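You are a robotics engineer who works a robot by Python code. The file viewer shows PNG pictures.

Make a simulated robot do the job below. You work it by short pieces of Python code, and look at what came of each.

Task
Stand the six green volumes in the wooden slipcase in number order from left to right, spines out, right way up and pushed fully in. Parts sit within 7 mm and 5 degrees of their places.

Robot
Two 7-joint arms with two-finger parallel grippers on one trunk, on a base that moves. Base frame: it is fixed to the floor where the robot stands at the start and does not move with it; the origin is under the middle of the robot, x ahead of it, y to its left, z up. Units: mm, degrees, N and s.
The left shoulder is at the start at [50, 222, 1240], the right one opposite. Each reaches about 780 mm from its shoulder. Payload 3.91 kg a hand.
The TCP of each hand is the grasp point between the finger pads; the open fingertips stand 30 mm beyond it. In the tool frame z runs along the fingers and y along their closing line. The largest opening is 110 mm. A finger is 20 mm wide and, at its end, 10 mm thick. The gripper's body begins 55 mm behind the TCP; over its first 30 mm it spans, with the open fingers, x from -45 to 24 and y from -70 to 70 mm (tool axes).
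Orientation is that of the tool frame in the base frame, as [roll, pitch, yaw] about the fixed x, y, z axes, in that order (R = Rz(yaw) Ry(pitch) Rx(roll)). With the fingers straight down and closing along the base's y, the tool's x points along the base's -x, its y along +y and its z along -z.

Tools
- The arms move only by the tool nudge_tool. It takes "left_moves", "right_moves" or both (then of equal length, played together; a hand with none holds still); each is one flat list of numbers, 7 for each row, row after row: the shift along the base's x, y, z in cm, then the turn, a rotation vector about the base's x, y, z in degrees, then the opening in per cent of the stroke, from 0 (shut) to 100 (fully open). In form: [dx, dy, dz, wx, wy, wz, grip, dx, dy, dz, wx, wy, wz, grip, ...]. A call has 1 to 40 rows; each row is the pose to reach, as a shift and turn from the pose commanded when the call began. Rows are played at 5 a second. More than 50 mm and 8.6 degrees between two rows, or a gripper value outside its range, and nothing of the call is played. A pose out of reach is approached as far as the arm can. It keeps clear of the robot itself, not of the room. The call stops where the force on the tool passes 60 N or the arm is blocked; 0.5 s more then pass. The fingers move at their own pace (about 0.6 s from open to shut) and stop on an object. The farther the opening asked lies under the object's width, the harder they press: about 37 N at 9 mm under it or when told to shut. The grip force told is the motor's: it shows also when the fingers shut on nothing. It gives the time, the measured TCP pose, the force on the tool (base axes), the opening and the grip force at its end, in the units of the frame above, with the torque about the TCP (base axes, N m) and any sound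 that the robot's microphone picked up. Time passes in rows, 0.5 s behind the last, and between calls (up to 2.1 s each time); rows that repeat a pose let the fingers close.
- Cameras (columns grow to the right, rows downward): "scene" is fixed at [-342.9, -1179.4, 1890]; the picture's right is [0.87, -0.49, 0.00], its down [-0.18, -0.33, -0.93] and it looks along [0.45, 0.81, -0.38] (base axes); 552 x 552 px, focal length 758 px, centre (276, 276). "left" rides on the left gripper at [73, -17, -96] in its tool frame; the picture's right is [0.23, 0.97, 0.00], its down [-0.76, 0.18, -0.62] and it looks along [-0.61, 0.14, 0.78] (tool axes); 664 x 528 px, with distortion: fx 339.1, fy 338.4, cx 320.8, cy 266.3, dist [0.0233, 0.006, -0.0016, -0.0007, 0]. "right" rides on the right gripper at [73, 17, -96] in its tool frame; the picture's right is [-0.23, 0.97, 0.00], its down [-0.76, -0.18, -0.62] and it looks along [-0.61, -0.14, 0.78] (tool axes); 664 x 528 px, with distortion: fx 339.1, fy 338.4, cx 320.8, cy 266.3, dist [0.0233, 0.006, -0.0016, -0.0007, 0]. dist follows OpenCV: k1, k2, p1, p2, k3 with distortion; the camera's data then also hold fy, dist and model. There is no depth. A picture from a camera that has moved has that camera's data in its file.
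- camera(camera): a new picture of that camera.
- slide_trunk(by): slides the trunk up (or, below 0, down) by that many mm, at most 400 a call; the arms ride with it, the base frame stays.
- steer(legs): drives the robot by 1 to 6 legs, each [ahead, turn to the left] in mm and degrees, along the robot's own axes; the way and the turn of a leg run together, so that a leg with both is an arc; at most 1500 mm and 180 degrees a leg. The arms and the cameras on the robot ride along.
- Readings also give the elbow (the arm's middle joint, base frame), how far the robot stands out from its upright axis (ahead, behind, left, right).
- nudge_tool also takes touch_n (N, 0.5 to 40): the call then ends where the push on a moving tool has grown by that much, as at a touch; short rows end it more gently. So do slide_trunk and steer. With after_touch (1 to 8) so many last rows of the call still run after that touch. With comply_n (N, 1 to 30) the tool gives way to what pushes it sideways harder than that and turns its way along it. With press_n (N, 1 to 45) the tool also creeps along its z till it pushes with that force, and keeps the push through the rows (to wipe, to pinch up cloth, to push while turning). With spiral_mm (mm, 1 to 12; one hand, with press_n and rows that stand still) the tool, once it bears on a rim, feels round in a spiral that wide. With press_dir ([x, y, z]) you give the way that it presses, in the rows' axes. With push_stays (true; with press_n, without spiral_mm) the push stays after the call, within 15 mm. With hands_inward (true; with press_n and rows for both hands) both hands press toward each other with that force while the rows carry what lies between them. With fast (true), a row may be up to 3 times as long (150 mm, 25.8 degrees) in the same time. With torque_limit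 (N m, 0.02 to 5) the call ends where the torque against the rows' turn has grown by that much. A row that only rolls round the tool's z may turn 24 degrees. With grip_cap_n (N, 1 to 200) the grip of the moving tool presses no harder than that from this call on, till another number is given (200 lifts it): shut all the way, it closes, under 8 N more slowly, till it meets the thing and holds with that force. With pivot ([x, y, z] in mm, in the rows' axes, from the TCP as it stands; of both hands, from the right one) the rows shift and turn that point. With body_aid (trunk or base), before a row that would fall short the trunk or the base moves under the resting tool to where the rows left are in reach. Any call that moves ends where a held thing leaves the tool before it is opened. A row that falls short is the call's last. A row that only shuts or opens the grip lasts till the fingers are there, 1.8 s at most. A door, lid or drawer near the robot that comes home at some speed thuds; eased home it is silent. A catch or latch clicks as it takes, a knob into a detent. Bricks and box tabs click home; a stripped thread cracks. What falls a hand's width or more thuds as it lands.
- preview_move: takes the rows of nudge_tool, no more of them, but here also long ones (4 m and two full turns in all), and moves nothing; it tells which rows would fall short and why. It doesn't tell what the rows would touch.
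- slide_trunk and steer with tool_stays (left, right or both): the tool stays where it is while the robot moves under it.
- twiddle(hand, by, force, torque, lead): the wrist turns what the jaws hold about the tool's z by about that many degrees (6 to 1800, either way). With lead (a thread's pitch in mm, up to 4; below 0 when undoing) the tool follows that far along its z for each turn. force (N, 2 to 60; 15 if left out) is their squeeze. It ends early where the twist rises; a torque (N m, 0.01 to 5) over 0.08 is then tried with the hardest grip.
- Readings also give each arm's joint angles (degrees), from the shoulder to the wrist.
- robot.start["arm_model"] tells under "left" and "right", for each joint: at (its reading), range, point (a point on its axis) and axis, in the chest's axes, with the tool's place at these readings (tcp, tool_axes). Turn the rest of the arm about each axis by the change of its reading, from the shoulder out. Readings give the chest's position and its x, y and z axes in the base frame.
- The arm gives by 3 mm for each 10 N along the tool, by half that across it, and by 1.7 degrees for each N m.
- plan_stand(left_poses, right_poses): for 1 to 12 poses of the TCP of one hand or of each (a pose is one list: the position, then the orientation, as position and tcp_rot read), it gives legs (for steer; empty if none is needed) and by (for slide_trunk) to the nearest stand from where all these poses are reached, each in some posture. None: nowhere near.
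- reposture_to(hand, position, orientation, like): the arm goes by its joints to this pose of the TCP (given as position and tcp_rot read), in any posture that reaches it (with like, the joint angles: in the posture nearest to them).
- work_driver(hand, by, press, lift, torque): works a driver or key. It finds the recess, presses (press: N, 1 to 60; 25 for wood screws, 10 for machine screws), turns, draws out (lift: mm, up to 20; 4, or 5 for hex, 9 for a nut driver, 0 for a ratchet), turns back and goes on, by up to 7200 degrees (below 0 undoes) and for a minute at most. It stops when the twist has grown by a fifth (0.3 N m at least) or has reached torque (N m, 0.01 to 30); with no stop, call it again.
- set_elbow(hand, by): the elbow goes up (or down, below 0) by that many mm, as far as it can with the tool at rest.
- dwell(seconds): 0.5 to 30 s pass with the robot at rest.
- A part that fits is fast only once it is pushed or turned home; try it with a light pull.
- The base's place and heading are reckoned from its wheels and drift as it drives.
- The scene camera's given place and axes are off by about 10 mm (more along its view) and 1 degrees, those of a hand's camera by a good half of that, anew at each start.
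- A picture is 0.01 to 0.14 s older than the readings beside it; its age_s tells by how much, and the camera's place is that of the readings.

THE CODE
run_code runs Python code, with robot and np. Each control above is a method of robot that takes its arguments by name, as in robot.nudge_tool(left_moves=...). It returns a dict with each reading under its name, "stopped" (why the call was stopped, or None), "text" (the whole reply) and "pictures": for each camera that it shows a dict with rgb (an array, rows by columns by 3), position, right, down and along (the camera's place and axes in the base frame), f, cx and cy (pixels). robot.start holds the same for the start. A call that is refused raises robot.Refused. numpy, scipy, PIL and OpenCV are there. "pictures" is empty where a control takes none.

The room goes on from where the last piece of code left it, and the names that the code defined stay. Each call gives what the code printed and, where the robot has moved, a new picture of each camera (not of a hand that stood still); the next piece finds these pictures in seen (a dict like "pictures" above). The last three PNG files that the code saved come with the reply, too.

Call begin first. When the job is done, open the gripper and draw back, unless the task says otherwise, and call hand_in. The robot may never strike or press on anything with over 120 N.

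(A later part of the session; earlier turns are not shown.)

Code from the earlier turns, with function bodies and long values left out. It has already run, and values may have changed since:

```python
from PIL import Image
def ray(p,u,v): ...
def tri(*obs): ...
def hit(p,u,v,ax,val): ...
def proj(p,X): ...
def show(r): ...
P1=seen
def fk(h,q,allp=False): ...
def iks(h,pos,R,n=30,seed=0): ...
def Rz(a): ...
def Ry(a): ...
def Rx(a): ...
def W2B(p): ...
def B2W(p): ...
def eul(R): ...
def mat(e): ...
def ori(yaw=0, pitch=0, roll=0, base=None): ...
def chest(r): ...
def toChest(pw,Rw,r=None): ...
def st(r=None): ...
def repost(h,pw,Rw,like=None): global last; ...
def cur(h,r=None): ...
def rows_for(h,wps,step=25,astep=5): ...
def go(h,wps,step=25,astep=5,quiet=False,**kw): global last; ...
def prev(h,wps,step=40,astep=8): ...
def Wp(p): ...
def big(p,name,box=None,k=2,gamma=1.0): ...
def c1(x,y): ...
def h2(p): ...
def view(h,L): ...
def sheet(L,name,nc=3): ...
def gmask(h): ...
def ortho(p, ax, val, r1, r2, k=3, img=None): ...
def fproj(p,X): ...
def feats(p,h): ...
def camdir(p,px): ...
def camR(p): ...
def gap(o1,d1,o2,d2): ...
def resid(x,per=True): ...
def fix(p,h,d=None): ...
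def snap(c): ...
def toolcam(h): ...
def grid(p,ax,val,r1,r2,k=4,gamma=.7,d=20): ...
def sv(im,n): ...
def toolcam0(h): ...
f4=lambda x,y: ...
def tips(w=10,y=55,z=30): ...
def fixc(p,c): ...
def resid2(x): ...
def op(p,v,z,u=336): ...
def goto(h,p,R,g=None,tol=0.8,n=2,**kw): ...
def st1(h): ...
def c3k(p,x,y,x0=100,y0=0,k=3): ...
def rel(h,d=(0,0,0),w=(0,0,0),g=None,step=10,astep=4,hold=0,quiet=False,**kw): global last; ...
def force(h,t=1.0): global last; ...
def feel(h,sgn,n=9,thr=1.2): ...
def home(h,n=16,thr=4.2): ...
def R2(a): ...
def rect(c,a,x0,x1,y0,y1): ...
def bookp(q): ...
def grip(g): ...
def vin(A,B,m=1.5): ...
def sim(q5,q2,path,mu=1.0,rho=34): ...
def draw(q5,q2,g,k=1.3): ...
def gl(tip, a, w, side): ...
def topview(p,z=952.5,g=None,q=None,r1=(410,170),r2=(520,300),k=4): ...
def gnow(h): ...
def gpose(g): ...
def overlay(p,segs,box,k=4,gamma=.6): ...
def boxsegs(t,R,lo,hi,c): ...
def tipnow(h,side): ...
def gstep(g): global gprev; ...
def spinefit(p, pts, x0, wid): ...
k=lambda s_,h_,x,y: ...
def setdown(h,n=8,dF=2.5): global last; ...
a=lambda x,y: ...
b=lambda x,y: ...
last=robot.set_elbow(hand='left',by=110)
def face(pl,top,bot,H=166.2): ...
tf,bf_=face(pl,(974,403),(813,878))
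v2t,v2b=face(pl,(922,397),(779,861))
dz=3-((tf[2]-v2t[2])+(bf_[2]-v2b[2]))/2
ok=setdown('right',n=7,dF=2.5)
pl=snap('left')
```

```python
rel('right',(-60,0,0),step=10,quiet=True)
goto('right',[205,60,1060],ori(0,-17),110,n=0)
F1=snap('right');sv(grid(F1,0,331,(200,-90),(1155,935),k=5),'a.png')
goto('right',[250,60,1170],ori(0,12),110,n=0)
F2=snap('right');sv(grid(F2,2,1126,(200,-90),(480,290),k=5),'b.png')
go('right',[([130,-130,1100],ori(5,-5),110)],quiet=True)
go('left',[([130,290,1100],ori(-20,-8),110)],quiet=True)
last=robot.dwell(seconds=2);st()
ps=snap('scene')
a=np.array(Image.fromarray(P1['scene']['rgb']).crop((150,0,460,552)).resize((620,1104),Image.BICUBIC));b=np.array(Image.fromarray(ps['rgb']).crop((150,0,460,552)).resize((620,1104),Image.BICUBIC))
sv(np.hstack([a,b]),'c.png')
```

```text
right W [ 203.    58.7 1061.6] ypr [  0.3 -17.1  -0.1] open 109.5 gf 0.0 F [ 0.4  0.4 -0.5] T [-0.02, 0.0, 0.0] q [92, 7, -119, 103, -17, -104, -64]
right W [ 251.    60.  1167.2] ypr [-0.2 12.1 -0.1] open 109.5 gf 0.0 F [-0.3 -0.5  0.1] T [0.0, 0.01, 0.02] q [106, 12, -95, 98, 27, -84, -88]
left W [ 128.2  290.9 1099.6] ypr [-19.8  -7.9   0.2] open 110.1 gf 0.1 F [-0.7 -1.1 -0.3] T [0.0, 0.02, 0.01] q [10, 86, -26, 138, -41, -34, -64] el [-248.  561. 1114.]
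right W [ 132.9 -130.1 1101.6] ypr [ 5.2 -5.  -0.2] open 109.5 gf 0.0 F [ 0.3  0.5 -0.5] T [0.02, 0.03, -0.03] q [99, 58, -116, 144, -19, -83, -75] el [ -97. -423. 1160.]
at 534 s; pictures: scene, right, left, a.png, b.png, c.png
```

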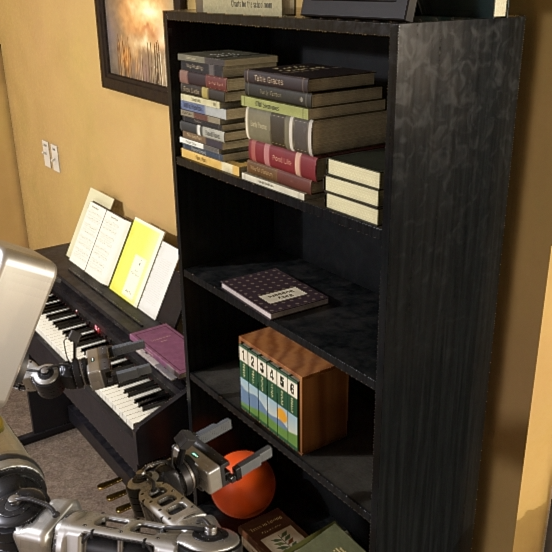

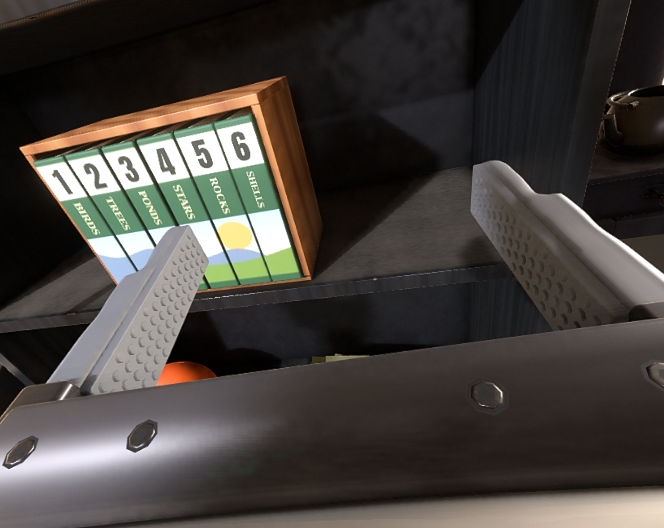

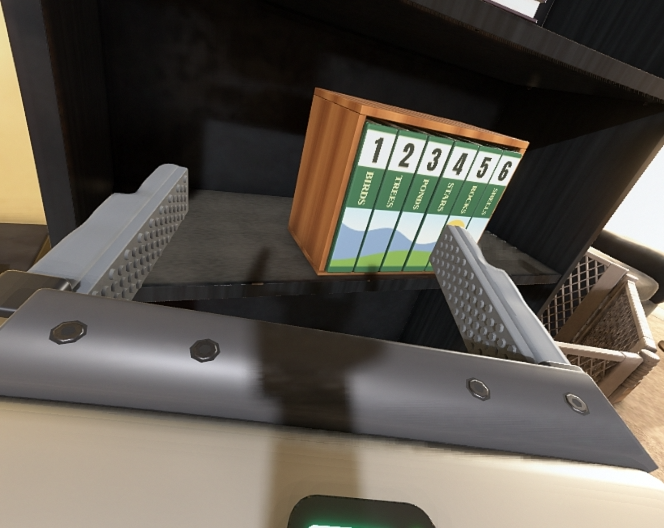

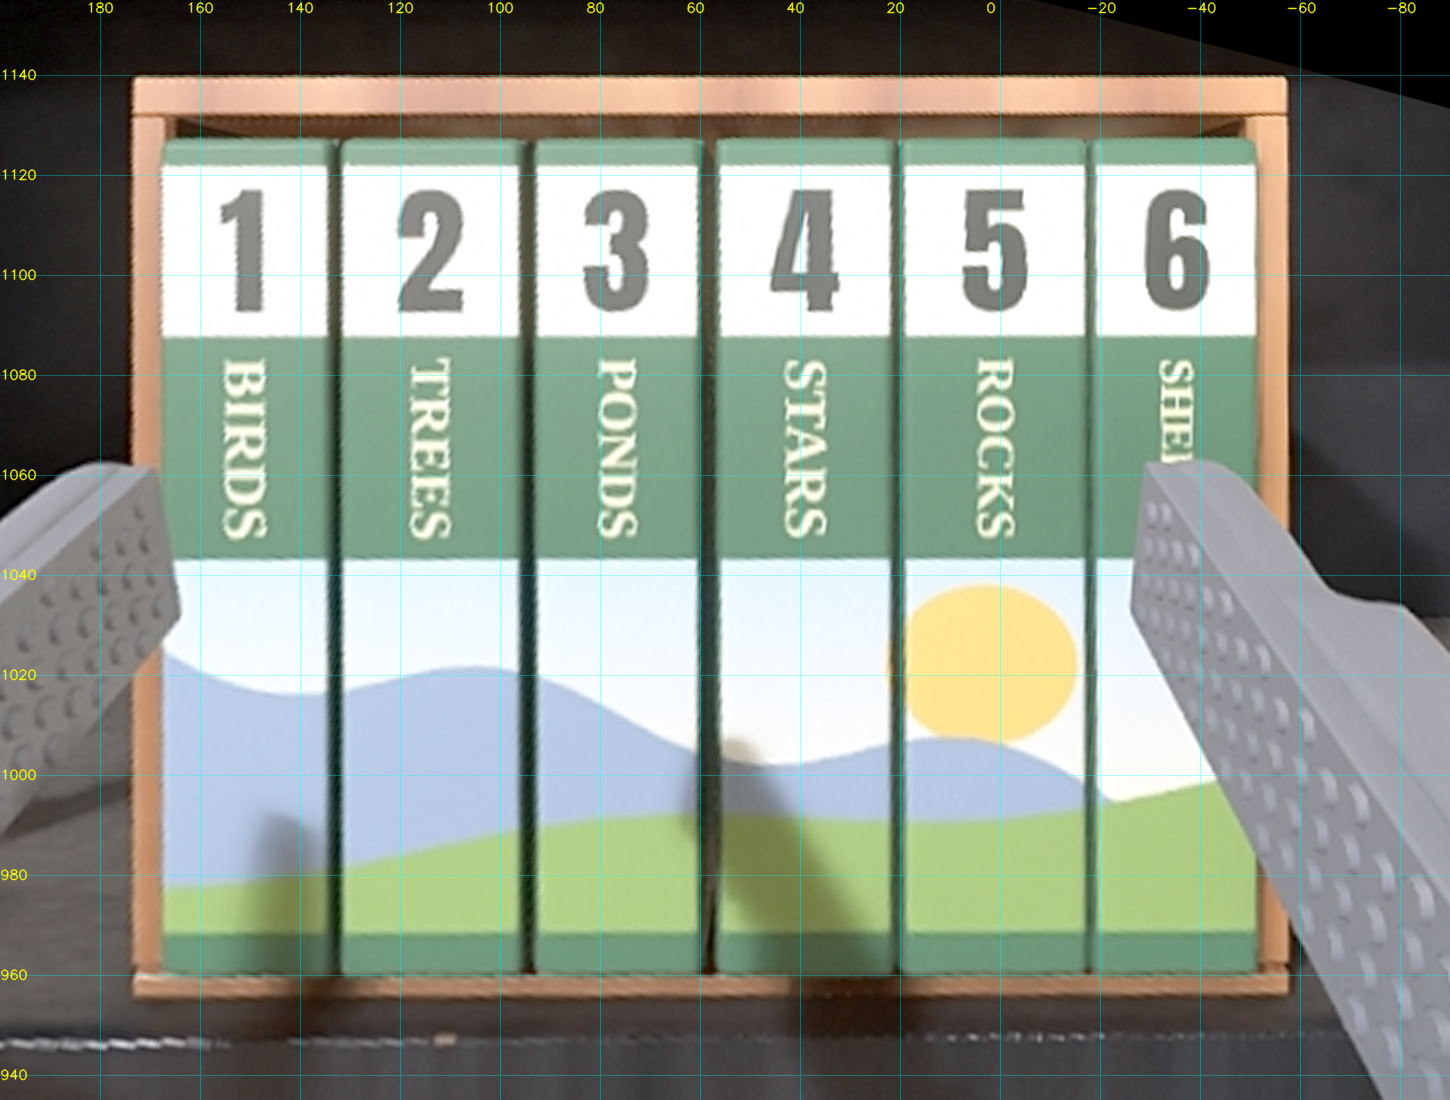

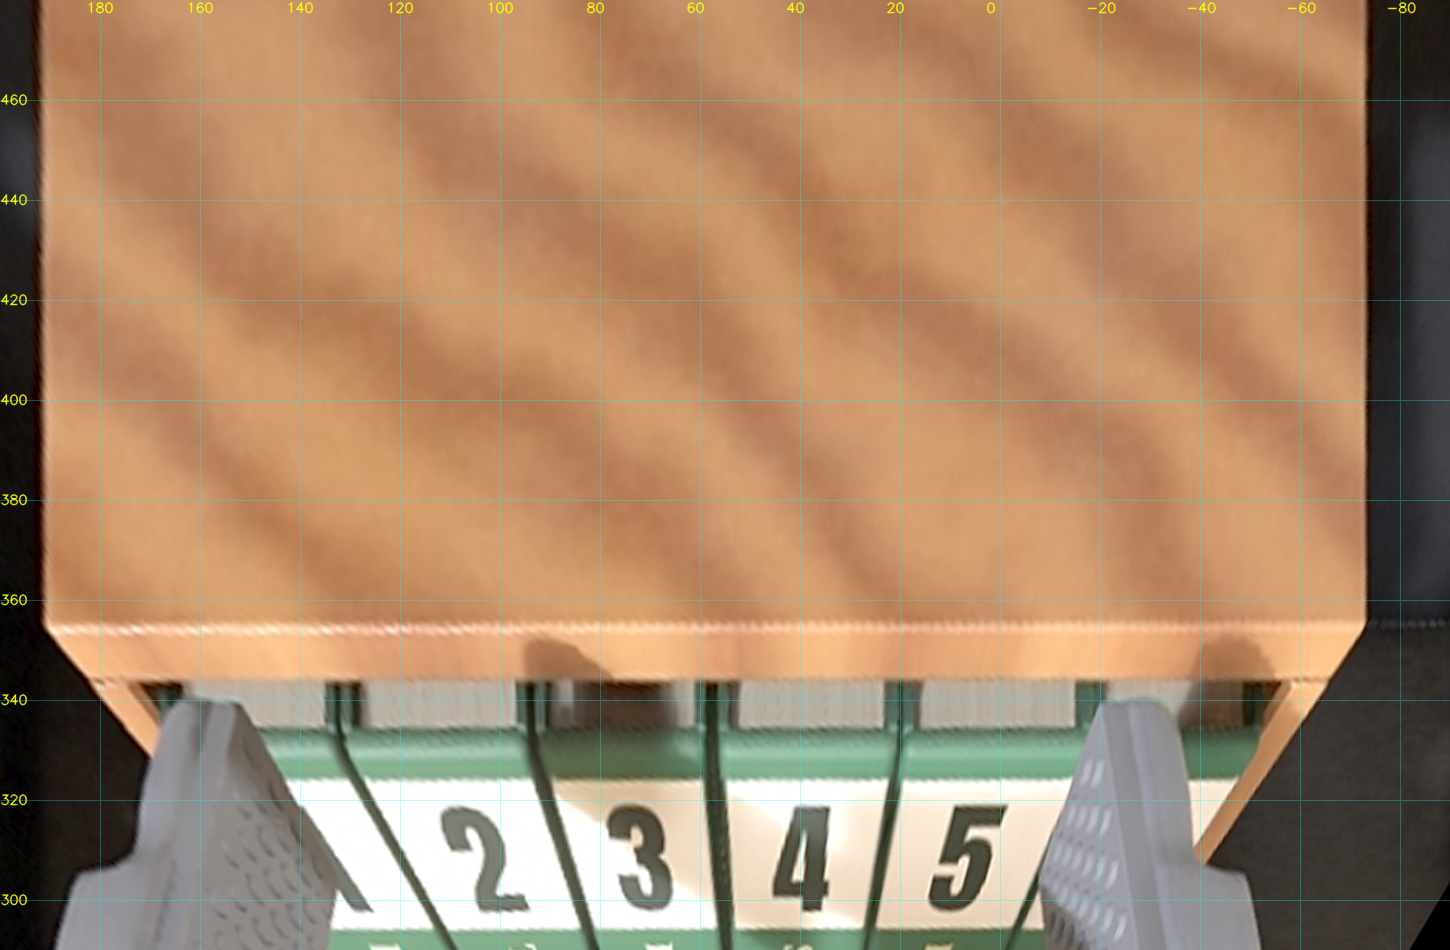

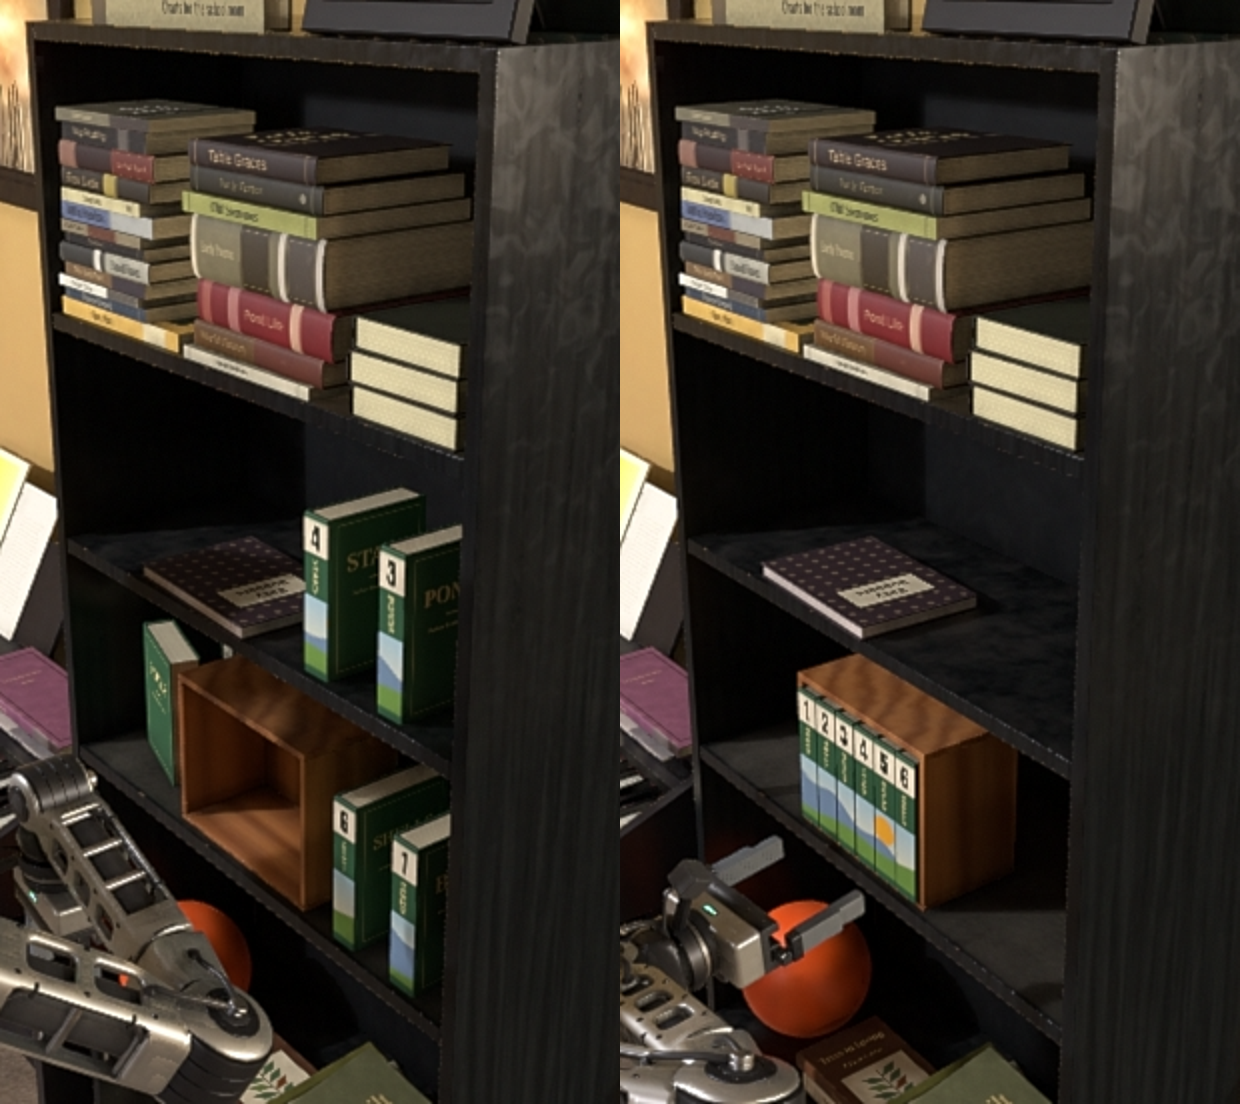

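Request:
hand_in()

```text
Handed in.
```

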